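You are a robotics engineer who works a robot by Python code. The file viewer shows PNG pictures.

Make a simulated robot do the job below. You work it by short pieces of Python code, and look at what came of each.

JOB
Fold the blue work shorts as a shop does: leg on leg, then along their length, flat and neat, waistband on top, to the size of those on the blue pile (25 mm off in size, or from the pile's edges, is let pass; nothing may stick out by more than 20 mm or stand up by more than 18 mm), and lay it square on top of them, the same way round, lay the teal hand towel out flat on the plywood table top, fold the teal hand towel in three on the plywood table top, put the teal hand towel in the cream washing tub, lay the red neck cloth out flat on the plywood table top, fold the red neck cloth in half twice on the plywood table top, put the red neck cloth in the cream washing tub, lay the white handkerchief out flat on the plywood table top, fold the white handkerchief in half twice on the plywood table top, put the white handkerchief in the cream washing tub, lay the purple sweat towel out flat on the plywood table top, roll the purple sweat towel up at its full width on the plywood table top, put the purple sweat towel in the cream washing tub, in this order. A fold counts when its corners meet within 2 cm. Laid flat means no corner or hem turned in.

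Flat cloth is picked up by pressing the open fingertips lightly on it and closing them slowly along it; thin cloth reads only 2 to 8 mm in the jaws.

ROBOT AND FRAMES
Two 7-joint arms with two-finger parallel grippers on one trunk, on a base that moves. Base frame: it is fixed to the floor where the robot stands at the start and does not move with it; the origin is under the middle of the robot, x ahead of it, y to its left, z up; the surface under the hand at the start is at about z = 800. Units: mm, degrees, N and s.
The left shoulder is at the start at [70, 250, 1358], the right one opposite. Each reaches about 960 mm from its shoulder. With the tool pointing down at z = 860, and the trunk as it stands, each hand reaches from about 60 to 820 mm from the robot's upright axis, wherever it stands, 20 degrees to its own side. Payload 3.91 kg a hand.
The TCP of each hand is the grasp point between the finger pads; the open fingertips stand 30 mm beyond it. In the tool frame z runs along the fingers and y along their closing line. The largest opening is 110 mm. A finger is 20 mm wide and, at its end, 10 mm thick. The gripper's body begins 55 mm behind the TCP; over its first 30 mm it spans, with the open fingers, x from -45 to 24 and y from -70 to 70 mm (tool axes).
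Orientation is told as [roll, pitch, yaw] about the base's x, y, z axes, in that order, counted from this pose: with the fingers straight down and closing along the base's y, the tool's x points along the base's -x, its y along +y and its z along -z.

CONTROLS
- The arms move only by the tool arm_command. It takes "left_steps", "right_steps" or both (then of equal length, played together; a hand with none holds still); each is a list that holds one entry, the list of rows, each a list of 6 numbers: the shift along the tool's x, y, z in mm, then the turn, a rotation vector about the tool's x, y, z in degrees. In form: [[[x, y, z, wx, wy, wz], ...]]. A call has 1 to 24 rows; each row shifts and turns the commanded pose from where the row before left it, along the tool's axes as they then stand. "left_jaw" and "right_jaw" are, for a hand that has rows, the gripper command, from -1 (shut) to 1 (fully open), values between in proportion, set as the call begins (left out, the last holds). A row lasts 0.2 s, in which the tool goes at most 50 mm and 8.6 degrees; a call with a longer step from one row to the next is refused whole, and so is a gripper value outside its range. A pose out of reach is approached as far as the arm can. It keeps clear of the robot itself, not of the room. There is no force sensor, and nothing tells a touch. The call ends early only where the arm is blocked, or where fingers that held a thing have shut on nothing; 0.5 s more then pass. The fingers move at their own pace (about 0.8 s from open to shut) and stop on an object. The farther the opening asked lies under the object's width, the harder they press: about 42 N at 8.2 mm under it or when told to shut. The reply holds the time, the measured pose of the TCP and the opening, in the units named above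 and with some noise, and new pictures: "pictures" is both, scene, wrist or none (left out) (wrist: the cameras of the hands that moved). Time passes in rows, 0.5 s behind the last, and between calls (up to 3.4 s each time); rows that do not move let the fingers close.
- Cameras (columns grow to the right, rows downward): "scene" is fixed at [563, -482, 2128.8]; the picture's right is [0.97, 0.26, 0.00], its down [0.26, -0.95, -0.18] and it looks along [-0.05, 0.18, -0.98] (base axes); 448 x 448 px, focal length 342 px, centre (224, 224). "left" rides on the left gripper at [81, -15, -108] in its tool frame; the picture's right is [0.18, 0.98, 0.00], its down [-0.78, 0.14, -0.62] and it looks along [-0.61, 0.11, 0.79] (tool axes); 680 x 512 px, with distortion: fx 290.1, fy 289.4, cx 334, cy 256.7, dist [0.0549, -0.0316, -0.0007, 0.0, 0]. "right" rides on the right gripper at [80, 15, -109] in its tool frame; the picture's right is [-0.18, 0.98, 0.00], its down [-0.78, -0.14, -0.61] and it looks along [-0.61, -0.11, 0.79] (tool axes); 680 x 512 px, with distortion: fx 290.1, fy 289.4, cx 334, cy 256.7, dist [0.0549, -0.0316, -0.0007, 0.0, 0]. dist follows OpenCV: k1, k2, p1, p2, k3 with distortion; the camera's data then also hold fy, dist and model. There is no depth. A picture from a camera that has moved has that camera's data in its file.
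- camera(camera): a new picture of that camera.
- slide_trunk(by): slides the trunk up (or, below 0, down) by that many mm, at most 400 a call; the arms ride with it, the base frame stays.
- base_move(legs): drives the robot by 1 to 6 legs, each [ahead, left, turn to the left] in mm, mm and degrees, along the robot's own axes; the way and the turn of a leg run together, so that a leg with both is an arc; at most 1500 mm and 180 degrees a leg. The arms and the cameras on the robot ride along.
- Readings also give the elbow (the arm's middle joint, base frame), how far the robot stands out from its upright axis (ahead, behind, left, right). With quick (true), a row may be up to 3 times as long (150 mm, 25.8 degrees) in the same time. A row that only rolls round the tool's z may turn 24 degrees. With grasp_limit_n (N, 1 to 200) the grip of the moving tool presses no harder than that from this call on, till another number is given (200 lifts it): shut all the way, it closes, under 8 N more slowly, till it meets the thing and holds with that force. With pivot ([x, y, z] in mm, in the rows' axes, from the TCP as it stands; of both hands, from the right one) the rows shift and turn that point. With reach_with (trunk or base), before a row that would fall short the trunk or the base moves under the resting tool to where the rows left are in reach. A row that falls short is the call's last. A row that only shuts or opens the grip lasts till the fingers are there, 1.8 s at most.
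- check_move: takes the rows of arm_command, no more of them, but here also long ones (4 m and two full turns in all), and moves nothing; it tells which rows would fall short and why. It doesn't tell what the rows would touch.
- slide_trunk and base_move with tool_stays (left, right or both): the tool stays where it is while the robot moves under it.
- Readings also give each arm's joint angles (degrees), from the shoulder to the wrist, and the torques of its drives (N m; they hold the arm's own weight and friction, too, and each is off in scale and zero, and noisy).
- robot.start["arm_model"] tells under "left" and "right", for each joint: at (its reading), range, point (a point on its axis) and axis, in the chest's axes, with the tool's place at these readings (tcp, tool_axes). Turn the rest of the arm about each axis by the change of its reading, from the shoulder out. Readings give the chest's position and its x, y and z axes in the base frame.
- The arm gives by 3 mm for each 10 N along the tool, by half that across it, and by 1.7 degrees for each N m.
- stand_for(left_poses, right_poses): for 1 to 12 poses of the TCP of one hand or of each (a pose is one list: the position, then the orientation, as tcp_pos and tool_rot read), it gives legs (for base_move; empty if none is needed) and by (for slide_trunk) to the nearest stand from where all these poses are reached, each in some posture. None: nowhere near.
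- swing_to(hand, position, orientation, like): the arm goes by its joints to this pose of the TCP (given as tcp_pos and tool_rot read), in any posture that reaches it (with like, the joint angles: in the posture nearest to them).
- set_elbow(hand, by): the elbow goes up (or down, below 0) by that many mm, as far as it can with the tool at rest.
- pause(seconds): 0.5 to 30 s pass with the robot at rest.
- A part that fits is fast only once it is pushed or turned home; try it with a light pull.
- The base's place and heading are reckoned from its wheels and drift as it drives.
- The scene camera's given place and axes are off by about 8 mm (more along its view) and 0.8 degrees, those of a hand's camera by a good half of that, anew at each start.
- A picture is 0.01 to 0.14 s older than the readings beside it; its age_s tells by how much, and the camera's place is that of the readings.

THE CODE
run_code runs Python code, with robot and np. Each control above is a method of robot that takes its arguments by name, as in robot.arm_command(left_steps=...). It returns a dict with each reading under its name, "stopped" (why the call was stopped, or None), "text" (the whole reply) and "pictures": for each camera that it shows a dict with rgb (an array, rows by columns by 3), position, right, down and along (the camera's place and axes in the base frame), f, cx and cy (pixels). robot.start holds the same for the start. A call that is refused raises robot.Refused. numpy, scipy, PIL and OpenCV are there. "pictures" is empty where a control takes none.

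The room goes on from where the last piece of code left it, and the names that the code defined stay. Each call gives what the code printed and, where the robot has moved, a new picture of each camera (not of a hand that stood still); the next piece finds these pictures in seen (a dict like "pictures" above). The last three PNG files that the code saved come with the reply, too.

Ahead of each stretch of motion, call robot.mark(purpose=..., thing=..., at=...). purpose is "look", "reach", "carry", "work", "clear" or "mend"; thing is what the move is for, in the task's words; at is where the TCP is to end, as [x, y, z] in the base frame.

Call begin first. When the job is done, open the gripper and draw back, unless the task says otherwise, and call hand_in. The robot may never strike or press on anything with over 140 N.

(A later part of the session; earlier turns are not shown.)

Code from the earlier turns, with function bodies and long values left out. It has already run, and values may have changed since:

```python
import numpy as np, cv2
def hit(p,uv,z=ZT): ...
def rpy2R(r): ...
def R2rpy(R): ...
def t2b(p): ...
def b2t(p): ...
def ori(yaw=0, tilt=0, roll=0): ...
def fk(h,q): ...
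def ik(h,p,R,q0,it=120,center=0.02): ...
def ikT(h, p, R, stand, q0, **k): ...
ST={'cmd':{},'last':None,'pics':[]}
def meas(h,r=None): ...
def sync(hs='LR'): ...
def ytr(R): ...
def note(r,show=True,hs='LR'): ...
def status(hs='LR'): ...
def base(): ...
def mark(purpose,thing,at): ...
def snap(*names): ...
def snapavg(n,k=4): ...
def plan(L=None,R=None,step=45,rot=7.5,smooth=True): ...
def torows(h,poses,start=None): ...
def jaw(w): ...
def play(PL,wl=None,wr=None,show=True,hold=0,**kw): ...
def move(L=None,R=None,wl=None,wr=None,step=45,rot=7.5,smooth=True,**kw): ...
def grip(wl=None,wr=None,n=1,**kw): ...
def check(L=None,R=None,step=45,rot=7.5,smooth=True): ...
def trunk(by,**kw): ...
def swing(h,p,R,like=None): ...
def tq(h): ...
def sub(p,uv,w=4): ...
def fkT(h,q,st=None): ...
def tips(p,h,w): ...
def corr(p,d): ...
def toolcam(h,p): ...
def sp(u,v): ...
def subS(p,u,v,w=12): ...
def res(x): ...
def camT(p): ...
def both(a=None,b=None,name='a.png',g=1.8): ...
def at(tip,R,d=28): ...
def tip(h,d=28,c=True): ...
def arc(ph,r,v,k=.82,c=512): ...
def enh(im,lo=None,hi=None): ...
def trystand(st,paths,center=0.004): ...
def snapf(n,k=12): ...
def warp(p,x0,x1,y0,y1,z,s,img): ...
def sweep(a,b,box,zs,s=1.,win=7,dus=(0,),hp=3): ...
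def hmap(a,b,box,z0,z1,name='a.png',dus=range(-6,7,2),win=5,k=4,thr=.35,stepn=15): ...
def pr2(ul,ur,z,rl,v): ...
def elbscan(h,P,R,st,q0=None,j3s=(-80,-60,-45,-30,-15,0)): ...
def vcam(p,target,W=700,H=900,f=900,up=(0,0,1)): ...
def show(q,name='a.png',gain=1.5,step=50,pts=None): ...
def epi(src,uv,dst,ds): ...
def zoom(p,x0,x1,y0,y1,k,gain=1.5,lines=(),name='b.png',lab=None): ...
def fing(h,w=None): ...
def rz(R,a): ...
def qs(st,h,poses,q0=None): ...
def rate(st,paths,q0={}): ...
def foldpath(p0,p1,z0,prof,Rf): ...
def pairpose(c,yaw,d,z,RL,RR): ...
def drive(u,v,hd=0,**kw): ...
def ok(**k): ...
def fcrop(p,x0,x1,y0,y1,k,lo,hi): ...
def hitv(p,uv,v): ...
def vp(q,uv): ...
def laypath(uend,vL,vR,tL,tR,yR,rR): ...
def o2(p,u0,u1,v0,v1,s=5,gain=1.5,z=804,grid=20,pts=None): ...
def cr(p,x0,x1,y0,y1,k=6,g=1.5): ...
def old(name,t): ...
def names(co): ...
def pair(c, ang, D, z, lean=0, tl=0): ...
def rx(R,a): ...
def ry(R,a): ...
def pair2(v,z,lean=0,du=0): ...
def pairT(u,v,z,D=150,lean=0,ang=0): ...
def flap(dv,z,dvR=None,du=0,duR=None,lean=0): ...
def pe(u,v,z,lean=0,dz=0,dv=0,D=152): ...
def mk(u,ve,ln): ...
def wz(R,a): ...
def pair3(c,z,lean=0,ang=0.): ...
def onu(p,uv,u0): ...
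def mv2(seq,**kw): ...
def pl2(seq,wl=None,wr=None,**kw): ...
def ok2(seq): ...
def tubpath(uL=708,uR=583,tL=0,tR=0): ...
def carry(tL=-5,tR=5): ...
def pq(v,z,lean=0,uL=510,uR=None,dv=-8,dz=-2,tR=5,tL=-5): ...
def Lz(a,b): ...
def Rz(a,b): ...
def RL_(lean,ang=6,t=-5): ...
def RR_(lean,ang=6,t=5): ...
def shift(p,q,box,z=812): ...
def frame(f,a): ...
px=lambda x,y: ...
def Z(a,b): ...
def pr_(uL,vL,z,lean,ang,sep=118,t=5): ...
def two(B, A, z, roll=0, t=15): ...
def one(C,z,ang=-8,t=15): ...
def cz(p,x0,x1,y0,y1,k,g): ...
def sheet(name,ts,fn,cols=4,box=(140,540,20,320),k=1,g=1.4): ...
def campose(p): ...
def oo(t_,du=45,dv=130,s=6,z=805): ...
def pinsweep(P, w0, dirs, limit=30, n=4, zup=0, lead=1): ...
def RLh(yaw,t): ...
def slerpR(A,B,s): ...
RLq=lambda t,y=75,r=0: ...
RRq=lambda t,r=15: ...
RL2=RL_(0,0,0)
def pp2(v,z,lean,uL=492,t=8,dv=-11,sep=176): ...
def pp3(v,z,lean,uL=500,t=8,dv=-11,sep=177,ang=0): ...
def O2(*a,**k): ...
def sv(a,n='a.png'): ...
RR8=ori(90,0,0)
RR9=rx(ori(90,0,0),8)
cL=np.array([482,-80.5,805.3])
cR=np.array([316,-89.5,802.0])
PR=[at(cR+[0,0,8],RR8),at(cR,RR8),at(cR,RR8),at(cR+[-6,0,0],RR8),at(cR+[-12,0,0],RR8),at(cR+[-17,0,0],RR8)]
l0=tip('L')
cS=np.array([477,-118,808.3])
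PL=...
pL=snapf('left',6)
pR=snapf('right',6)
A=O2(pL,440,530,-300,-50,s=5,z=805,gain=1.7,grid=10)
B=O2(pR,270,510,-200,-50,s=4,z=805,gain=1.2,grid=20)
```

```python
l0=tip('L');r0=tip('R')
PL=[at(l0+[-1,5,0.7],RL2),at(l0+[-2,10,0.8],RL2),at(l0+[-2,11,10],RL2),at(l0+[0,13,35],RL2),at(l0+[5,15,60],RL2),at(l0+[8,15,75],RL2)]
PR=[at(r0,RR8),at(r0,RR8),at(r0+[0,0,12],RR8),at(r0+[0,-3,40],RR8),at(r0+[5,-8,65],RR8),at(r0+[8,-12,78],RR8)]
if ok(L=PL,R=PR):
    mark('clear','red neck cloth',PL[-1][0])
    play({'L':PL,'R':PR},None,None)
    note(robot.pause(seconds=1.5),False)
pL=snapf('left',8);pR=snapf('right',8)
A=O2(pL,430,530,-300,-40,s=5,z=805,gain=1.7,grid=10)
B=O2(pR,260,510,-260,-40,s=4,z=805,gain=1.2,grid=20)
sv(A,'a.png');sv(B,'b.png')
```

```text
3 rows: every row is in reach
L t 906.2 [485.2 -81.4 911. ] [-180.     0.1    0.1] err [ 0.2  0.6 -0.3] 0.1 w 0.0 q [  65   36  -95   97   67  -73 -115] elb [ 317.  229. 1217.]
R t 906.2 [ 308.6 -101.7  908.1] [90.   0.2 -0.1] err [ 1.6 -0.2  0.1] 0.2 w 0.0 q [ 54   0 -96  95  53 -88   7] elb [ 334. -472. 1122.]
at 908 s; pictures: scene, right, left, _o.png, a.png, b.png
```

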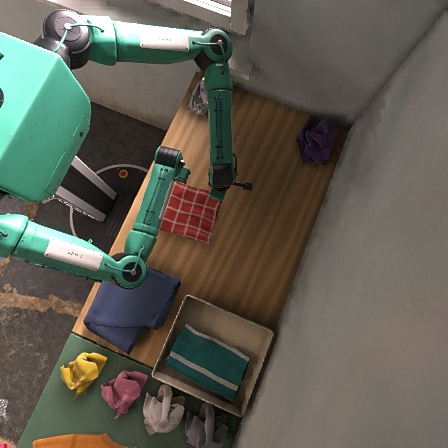

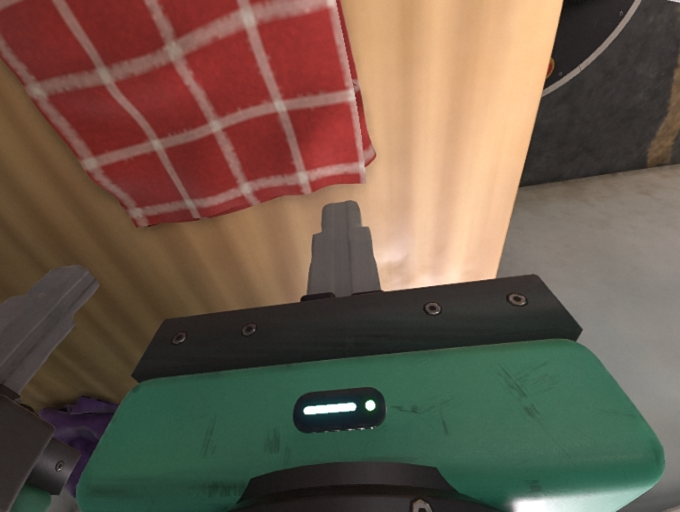

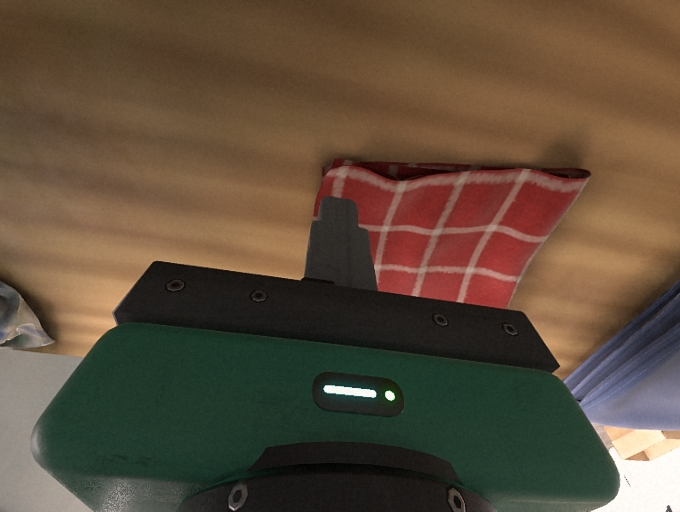

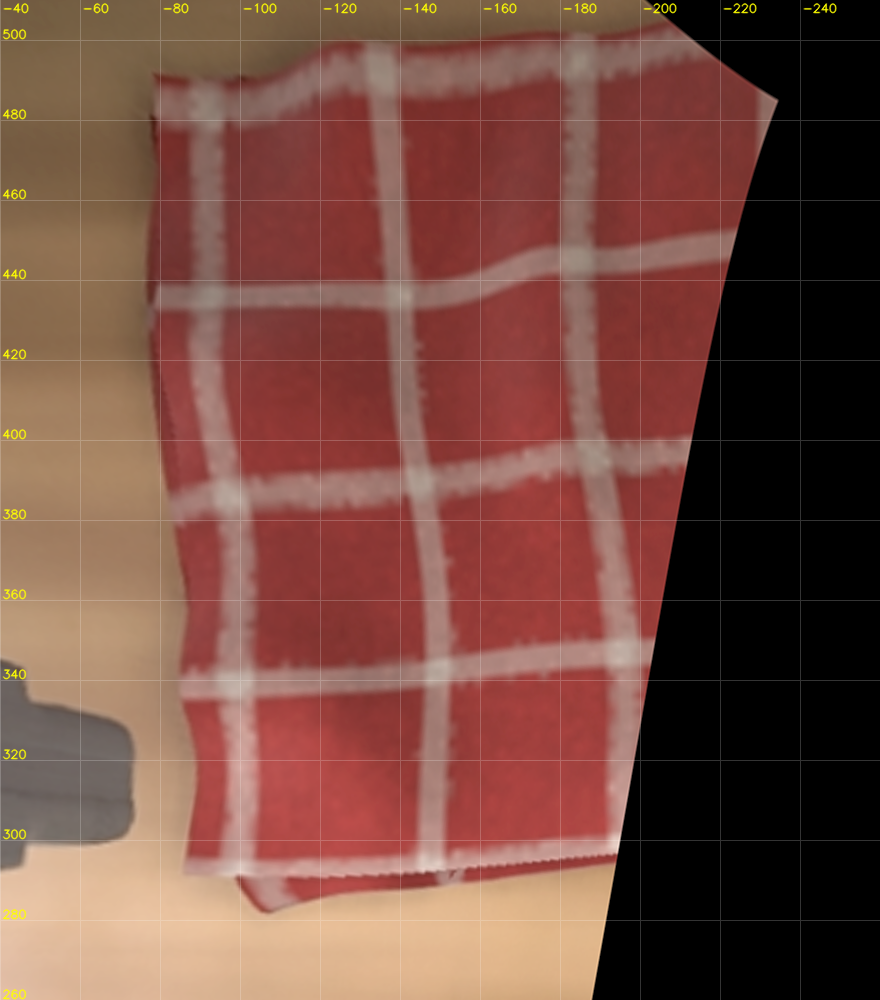

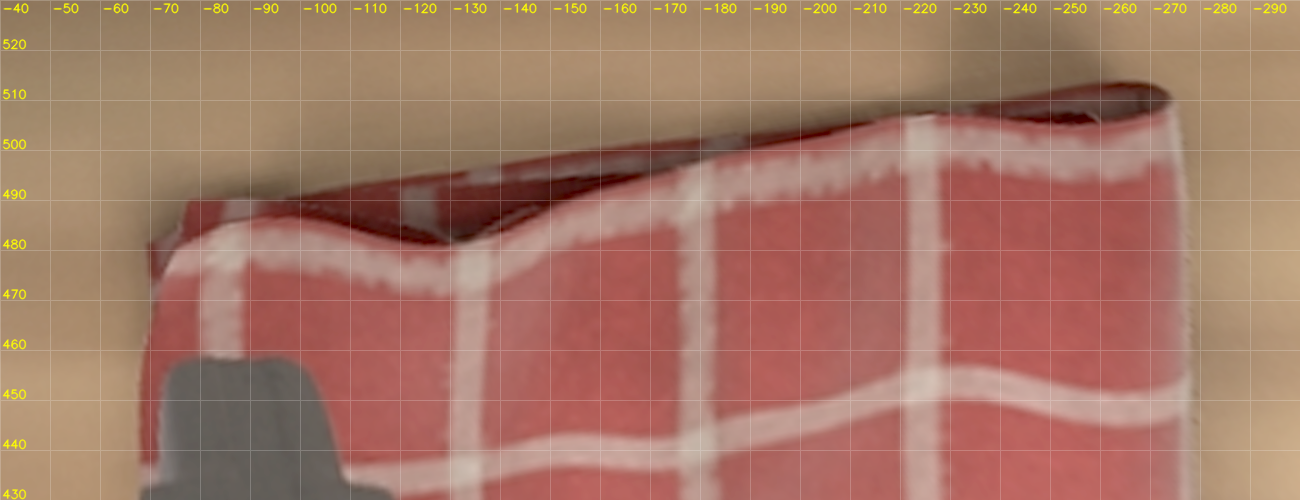

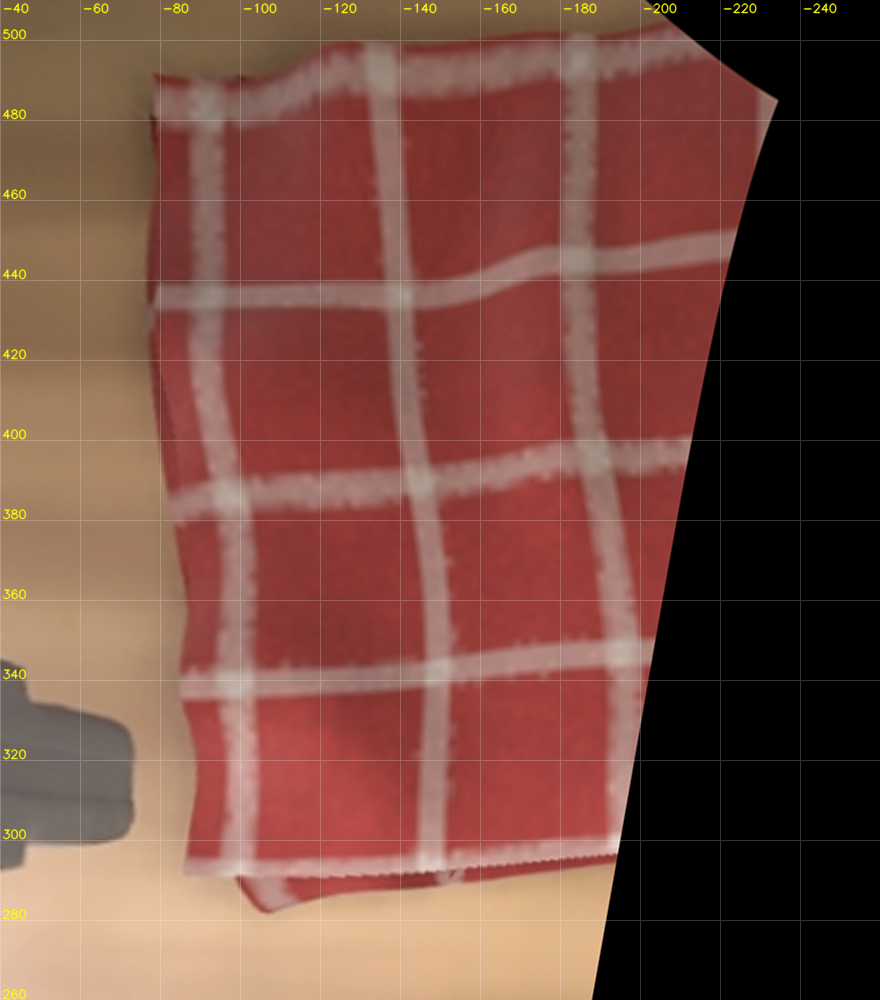

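```python
r0=tip('R')
cS=np.array([300,-91,805.2])
PR=[at((303,-94,845),RR8),at(cS+[0,1,14],RR8),at(cS,RR8),at(cS+[-1,-7,0],RR8),at(cS+[-2,-14,0],RR8),at(cS+[-2,-15,0],RR8),at(cS+[-2,-16,12],RR8),at(cS+[-2,-17,28],RR8)]
if ok(R=PR):
    mark('work','red neck cloth: crease corners',at(cS+[-2,-15,0],RR8)[0])
    play({'R':PR},None,None,hold=2)
pL=snapf('left',6);pR=snapf('right',8)
A=O2(pL,430,530,-300,-40,s=5,z=805,gain=1.7,grid=10)
B=O2(pR,260,510,-240,-40,s=4,z=805,gain=1.2,grid=20)
sv(A,'a.png');sv(B,'b.png')
```

```text
3 rows: every row is in reach
R t 909.8 [ 299.4 -107.7  861.3] [90.   0.2 -0.1] err [1.4 0.3 0.1] 0.2 w 0.0 q [ 51   1 -99  92  50 -84   6] elb [ 320. -476. 1104.]
at 910 s; pictures: scene, right, _o.png, a.png, b.png
```

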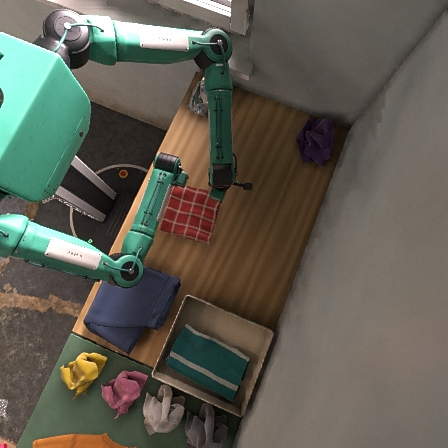

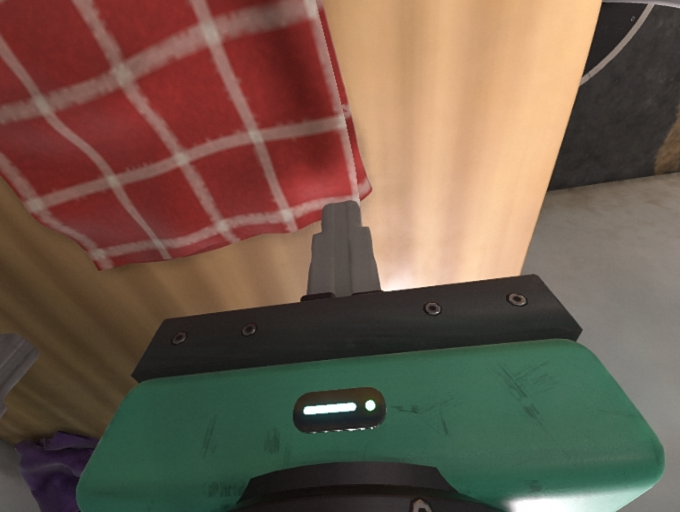

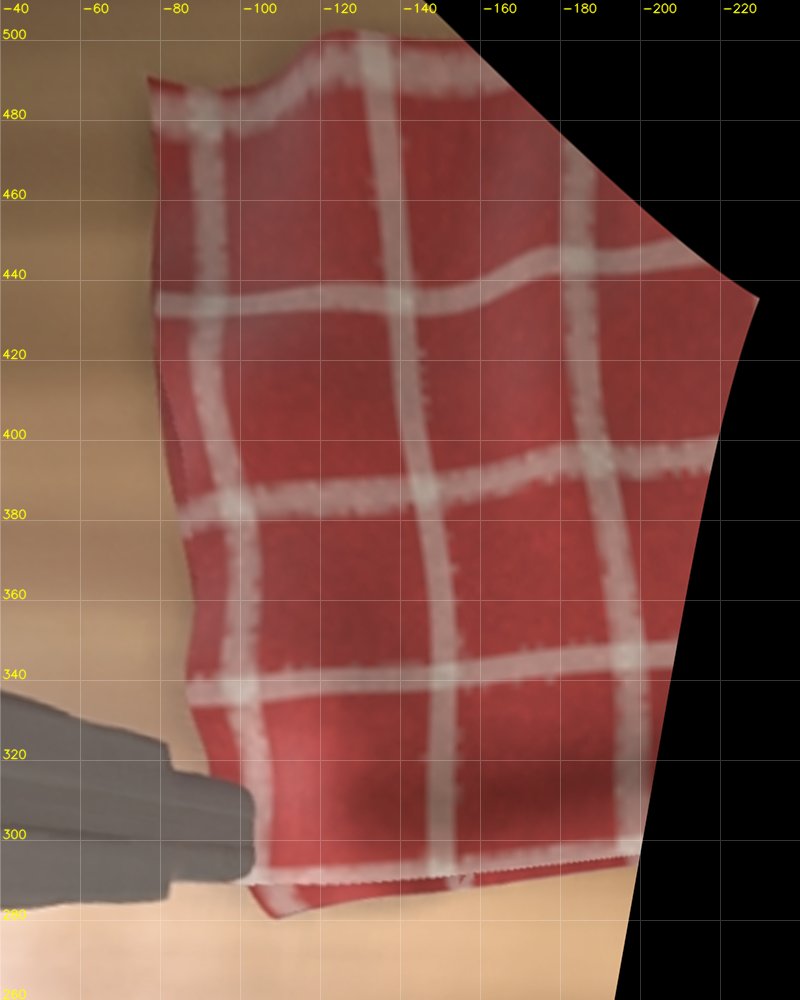

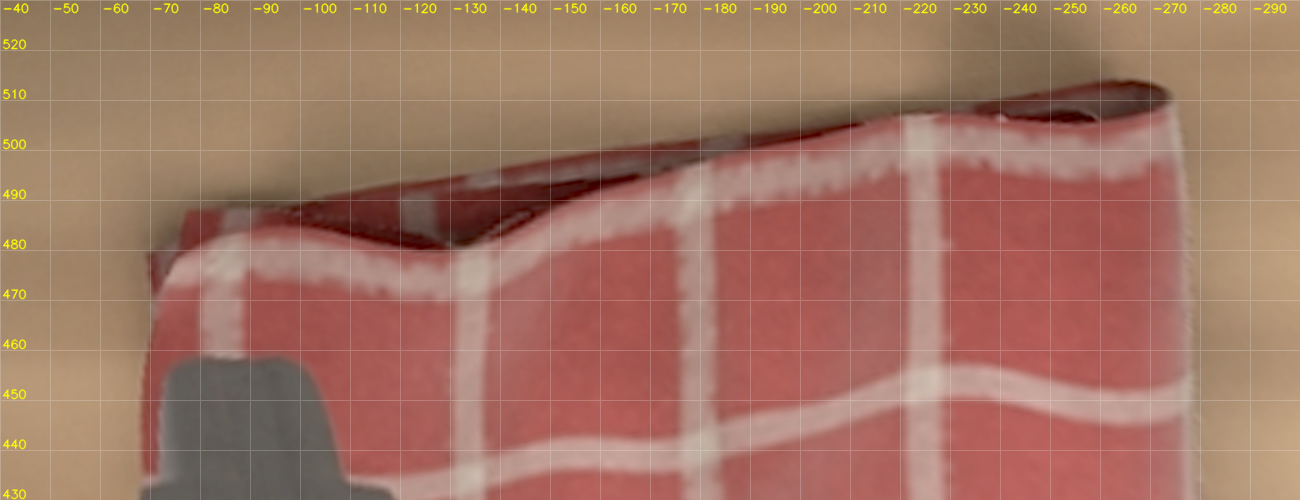

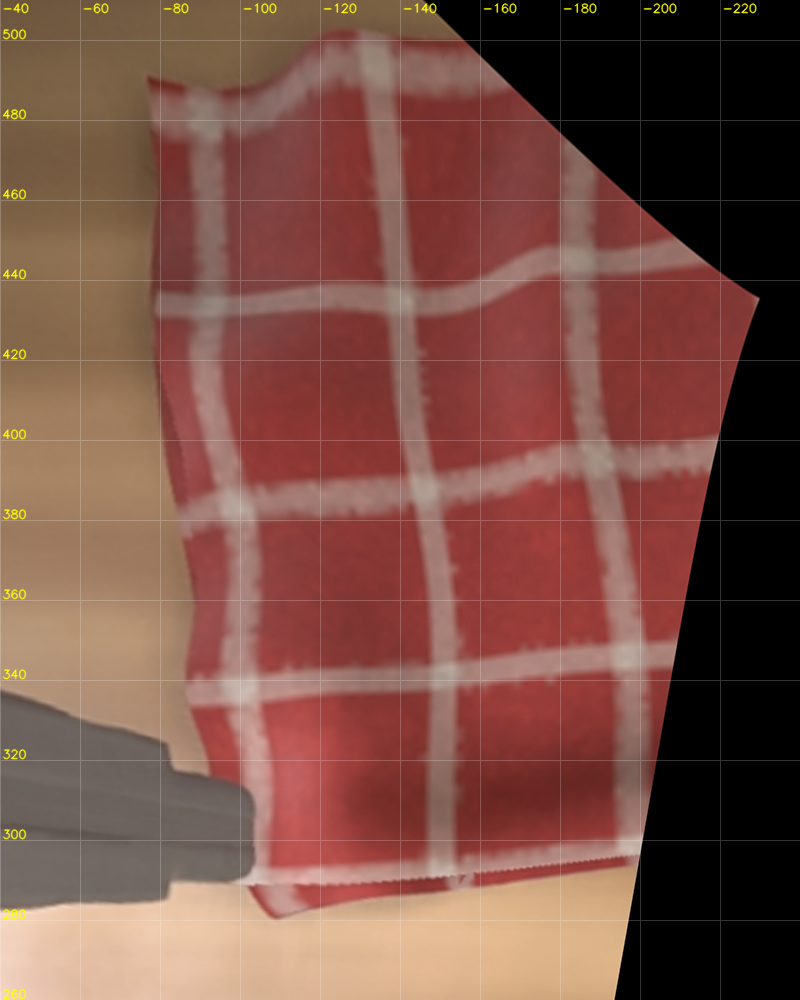

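```python
RRc=ry(ori(95,0,0),-0.7)
cR=np.array([290,-117,802.8])
PR=[at(cR+[4,3,26],RRc),at(cR+[0,0,14],RRc),at(cR+[0,0,4],RRc),at(cR,RRc)]
d=(np.cos(np.radians(5)),np.sin(np.radians(5)))
PS=pinsweep({'R':(cR,RRc)},40,{'R':d},n=3)
if ok(R=PR+PS['R']):
    mark('reach','red neck cloth',PR[-1][0])
    play({'R':PR},None,40,hold=1)
pR=snapf('right',6)
sv(cr(pR,220,480,110,300,4,1.3),'b.png')
print(tip('R',c=False))
```

```text
2 rows: every row is in reach
R t 911.0 [ 291.2 -117.1  832.4] [94.9  0.1 -0.9] err [ 1.5 -0.1  1.6] 0.3 w 40.0 q [  50    1 -102   91   48  -80    3] elb [ 316. -480. 1099.]
[ 291.6 -117.   804.4]
at 911 s; pictures: scene, right, b.png
```

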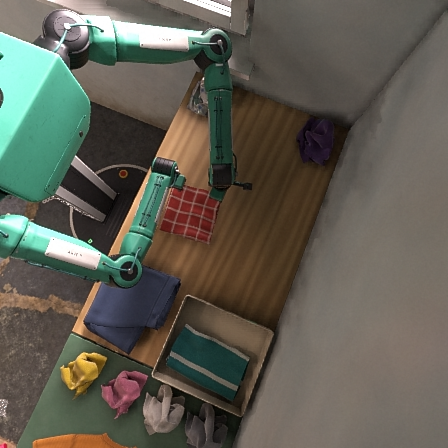

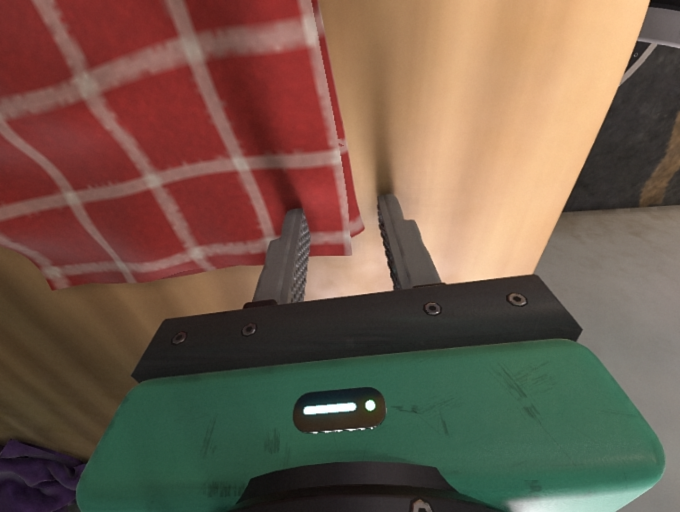

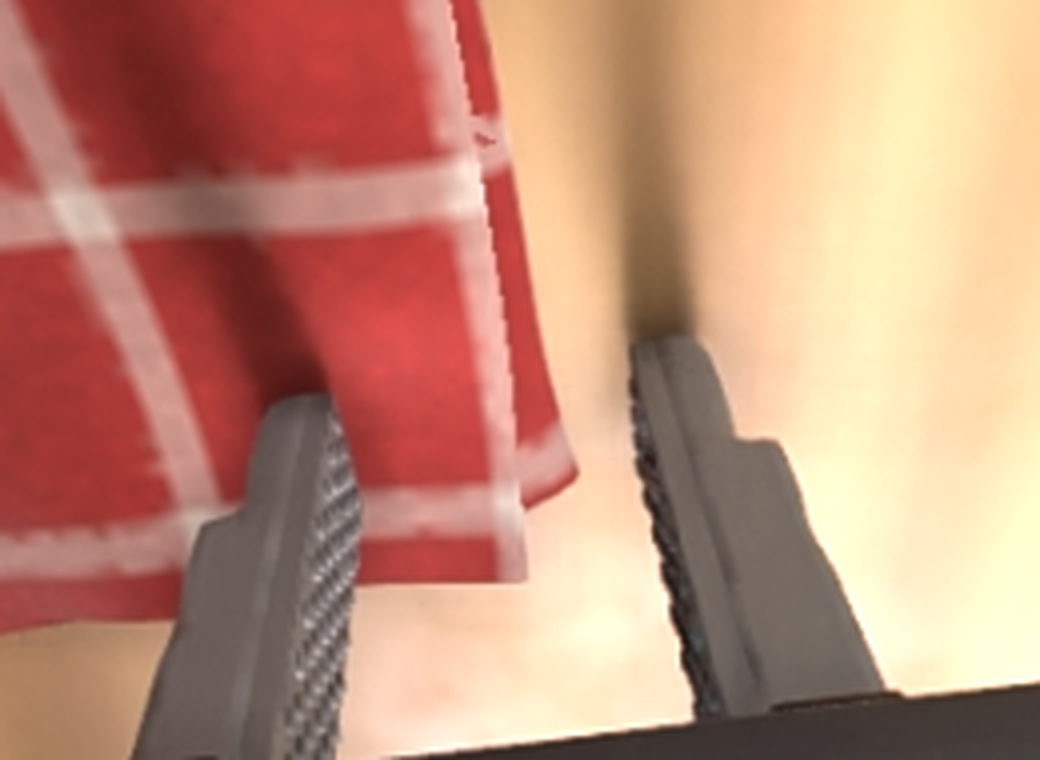

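```python
play(PS,None,0,hold=2,grasp_limit_n=35)
p1=snapf('right',4)
c2=tip('R');print(c2)
P=[at(c2+[0,0,8],RRc),at(c2+[1,-1,20],RRc)]
if meas('R') and ST['last'] is not None and ok(R=P):
    play({'R':P},None,None,hold=1)
pR=snapf('right',6);pL=snapf('left',6)
sv(np.vstack([cr(p1,180,440,110,300,3,1.3),cr(pR,180,440,110,300,3,1.3)]),'b.png')
sv(cr(pL,240,620,130,320,3,1.6),'c.png')
```

```text
R t 912.2 [ 310.1 -114.5  833.1] [94.9  0.1 -0.7] err [1.5 0.8 2.3] 0.2 w 0.0 q [  51    1 -101   88   50  -80    0] elb [ 320. -477. 1103.]
[ 308.9 -115.3  802.8]
1 rows: every row is in reach
R t 913.1 [ 310.4 -116.3  850.9] [94.9  0.  -0.7] err [0.8 0.1 0.1] 0.1 w 0.0 q [  52    2 -100   91   50  -82    1] elb [ 326. -482. 1109.]
at 913 s; pictures: scene, right, b.png, c.png
```

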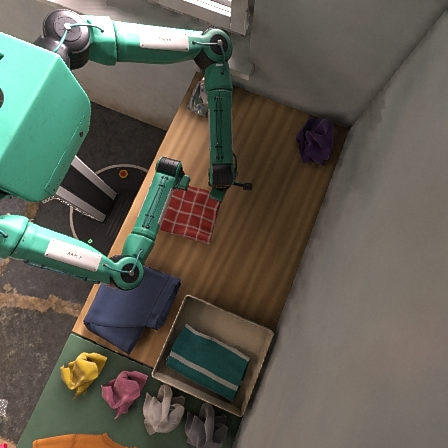

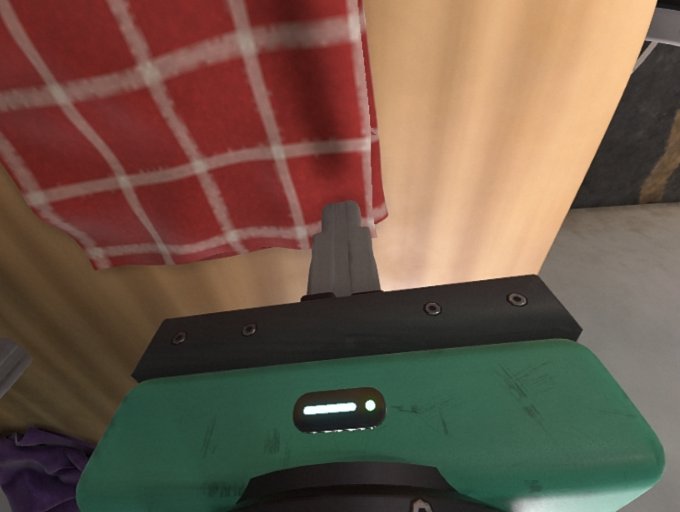

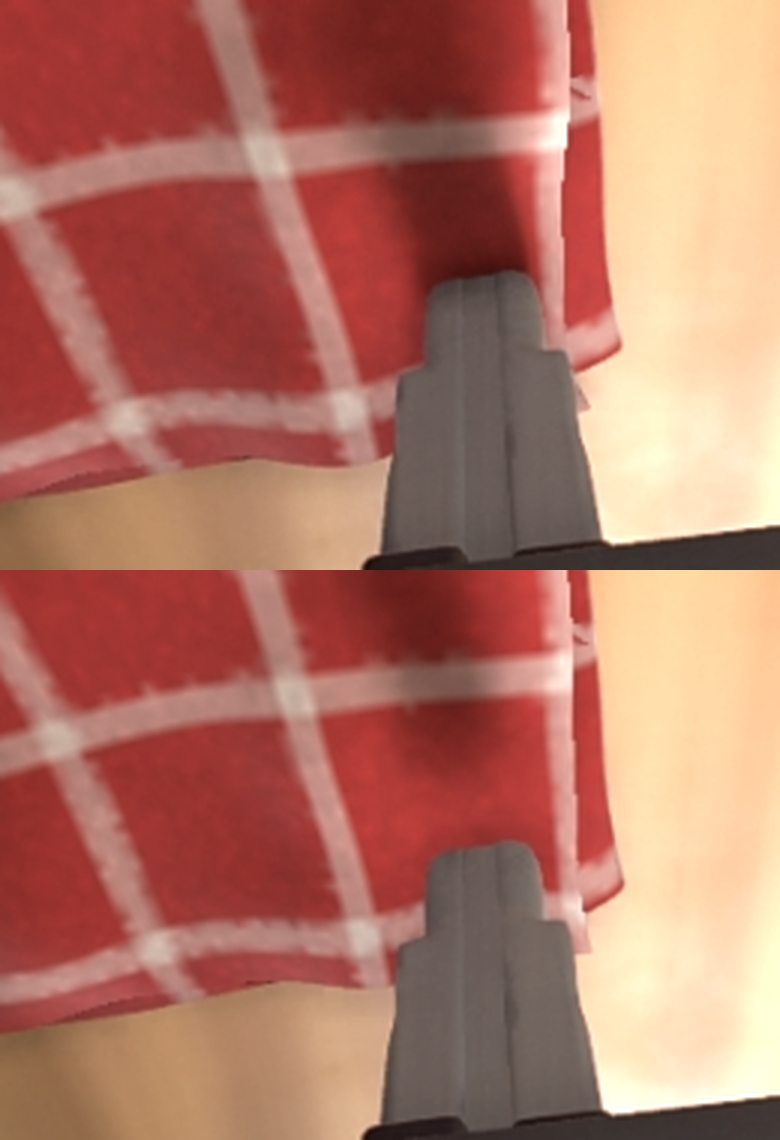

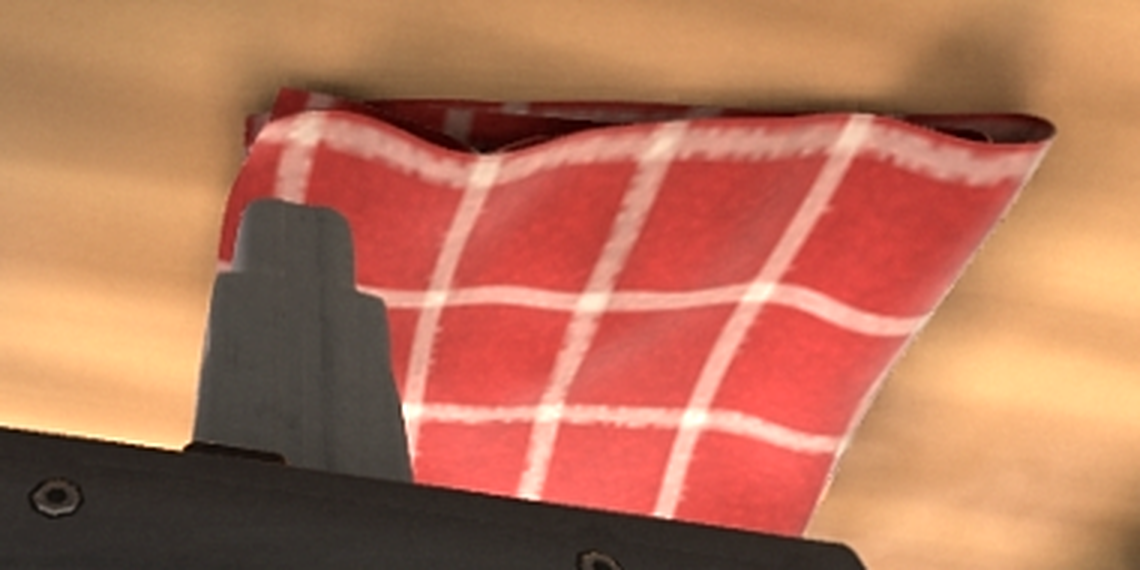

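```python
print(hit(pR,(180+572/3,110+(840-570)/3),808),hit(pR,(180+610/3,110+(840-570)/3),808))
RRc=ori(95,0,0)
cR=np.array([321.5,-116,802.3])
PR=[at(cR+[-6,0,20],RRc),at(cR+[0,0,14],RRc),at(cR+[0,0,5],RRc),at(cR,RRc)]
PS=pinsweep({'R':(cR,RRc)},58,{'R':d},n=4)
if ok(R=PR+PS['R']):
    mark('reach','red neck cloth',PR[-1][0])
    play({'R':PR},None,58,hold=1)
pR=snapf('right',6)
sv(cr(pR,220,480,110,300,4,1.3),'b.png')
print(tip('R',c=False))
```

```text
[ 294.1 -118.2  808. ] [ 286.7 -117.5  808. ]
2 rows: every row is in reach
R t 914.2 [ 322.8 -115.5  832.8] [94.9 -0.2 -0.5] err [1.3 0.5 2.5] 0.5 w 58.2 q [  51    1 -100   87   50  -79   -2] elb [ 322. -478. 1105.]
[ 323.1 -115.6  804.8]
at 914 s; pictures: scene, right, b.png
```

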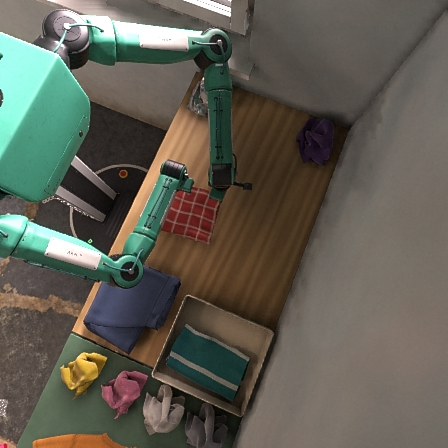

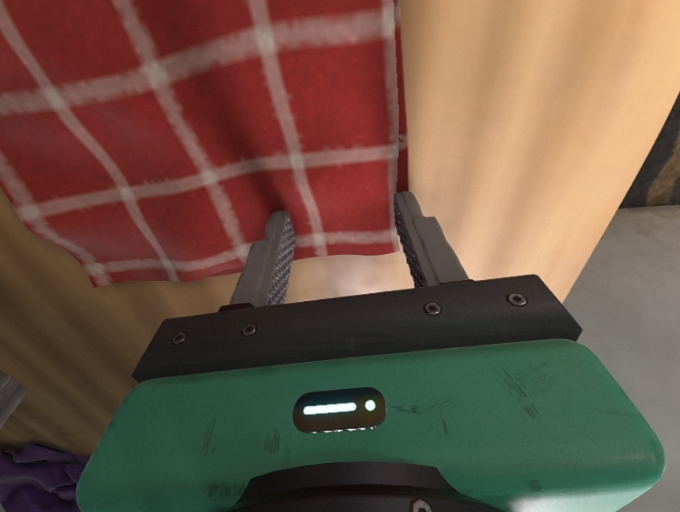

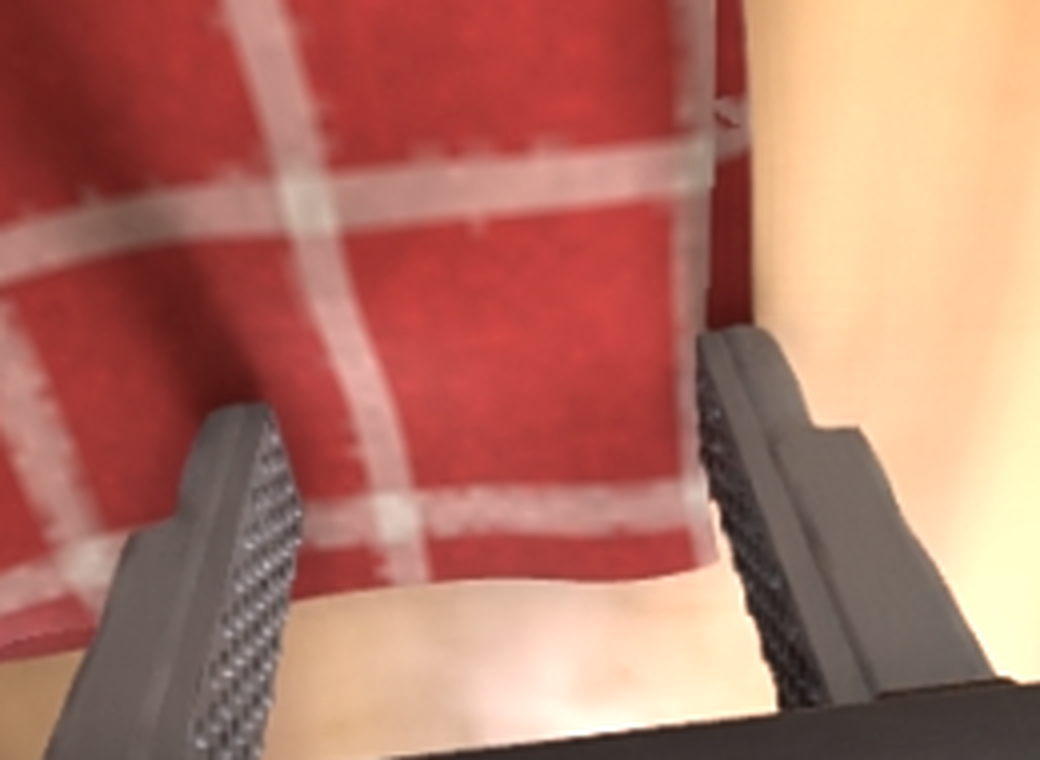

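```python
play(PS,None,0,hold=3,grasp_limit_n=40)
p1=snapf('right',4)
w=ST['last']
c2=tip('R');print(c2)
pR=p1
sv(cr(p1,160,460,60,300,3,1.3),'b.png')
```

```text
R t 916.1 [ 350.8 -113.1  833.4] [95.1  0.2 -0.3] err [1.4 0.5 3.1] 0.4 w 2.2 q [ 52   1 -99  83  52 -78  -6] elb [ 326. -475. 1111.]
[ 349.4 -113.6  802.3]
at 916 s; pictures: scene, right, b.png
```

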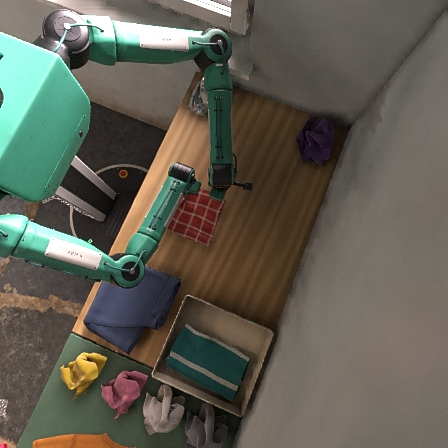

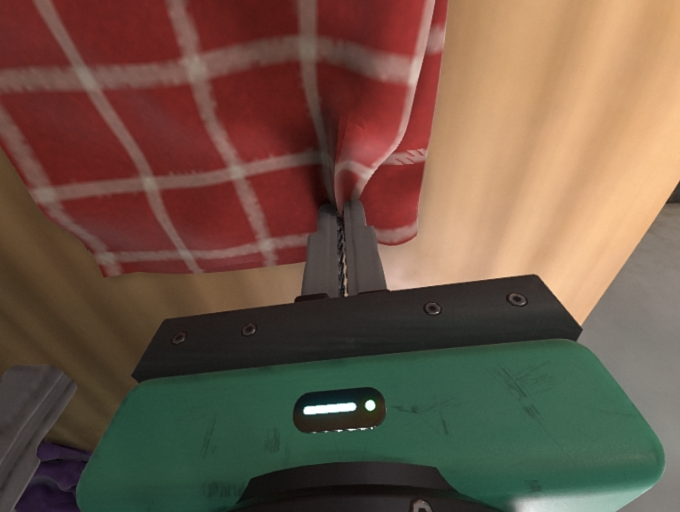

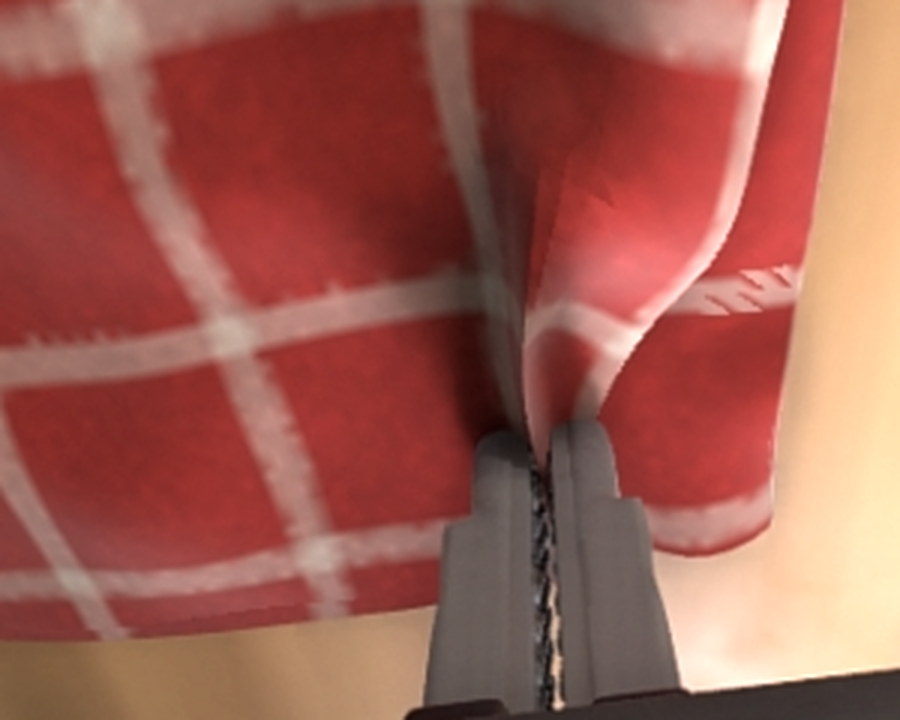

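```python
pL=snapf('left',8);pR=snapf('right',8)
A=O2(pL,430,540,-300,-40,s=5,z=805,gain=1.7,grid=10)
B=O2(pR,270,540,-240,-40,s=4,z=805,gain=1.2,grid=20)
sv(A,'a.png');sv(B,'b.png')
```

```text
at 916 s; pictures: _o.png, a.png, b.png
```

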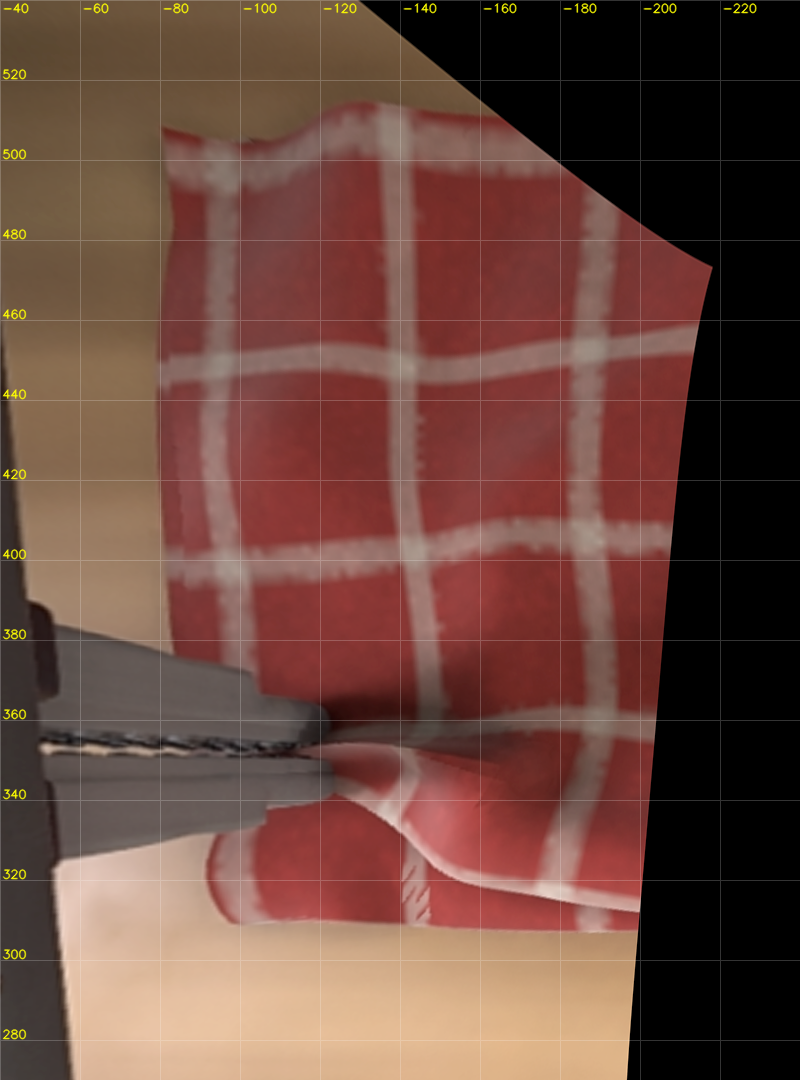

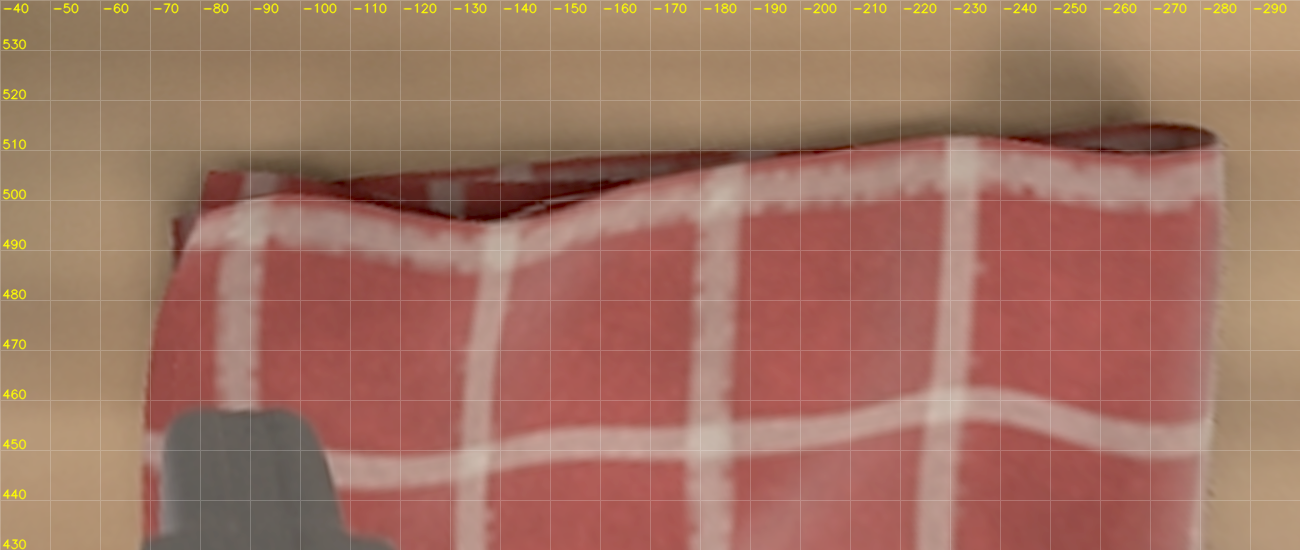

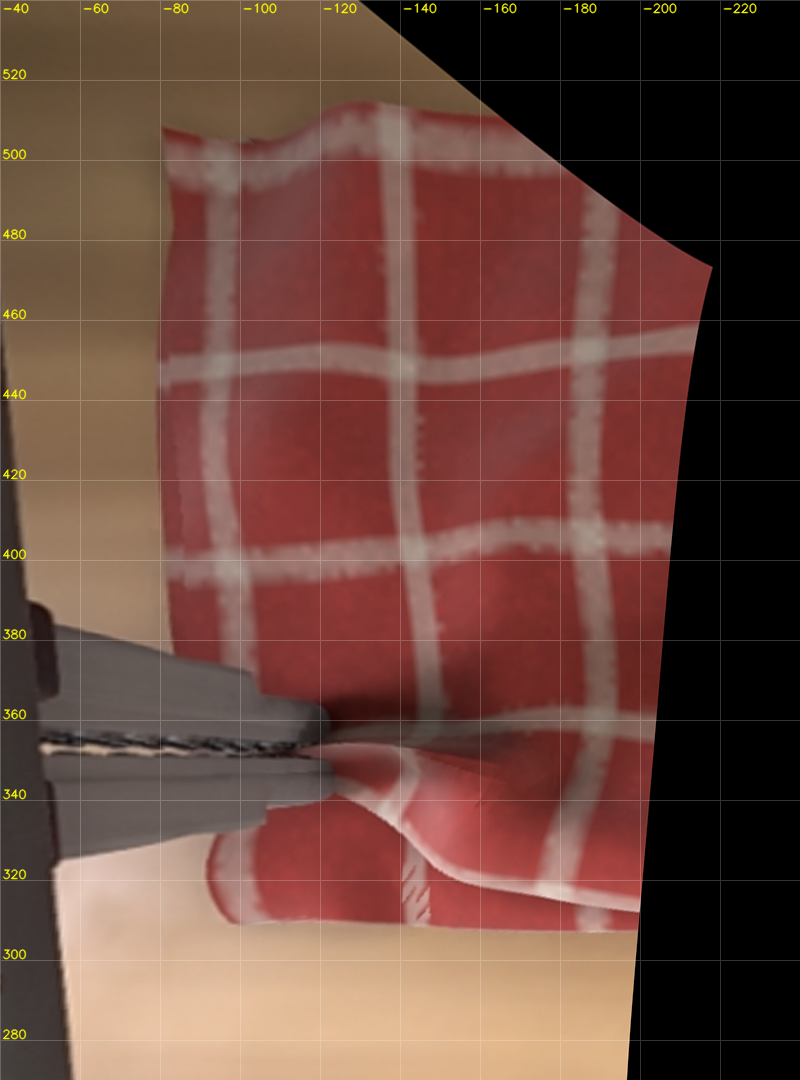

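```python
c2=tip('R');dv=np.array([d[0],d[1],0])
P1=[at(c2-dv*8+[0,0,.7],RRc)];P2=[at(c2-dv*17+[0,0,.7],RRc)]
P3=[at(c2-dv*17+[0,0,10],RRc),at(c2-dv*17+[0,-3,35],RRc)]
if ok(R=P1+P2+P3):
    mark('mend','red neck cloth: top pair crease',P2[-1][0])
    play({'R':P1},None,18,grasp_limit_n=200)
    play({'R':P2},None,36)
    p1=snapf('right',4)
    play({'R':P3},None,None,hold=1)
pL=snapf('left',8);pR=snapf('right',8)
A=O2(pL,430,540,-300,-40,s=5,z=805,gain=1.7,grid=10)
B=O2(pR,270,540,-240,-40,s=4,z=805,gain=1.2,grid=20)
sv(A,'a.png');sv(B,'b.png')
```

```text
2 rows: every row is in reach
R t 917.1 [ 343.4 -113.6  833.1] [95.1  0.3 -0.4] err [1.9 0.7 2.1] 0.5 w 18.2 q [ 52   1 -99  84  52 -78  -5] elb [ 325. -476. 1109.]
R t 917.9 [ 334.6 -114.8  833.2] [95.1  0.3 -0.1] err [2.2 0.2 2.2] 0.3 w 36.2 q [  52    1 -100   85   52  -78   -3] elb [ 325. -478. 1110.]
R t 918.7 [ 333.8 -118.6  865.2] [95.1  0.2  0.1] err [ 1.4 -0.6 -0.1] 0.2 w 36.2 q [ 54   2 -98  90  53 -82  -2] elb [ 333. -485. 1121.]
at 919 s; pictures: scene, right, _o.png, a.png, b.png
```

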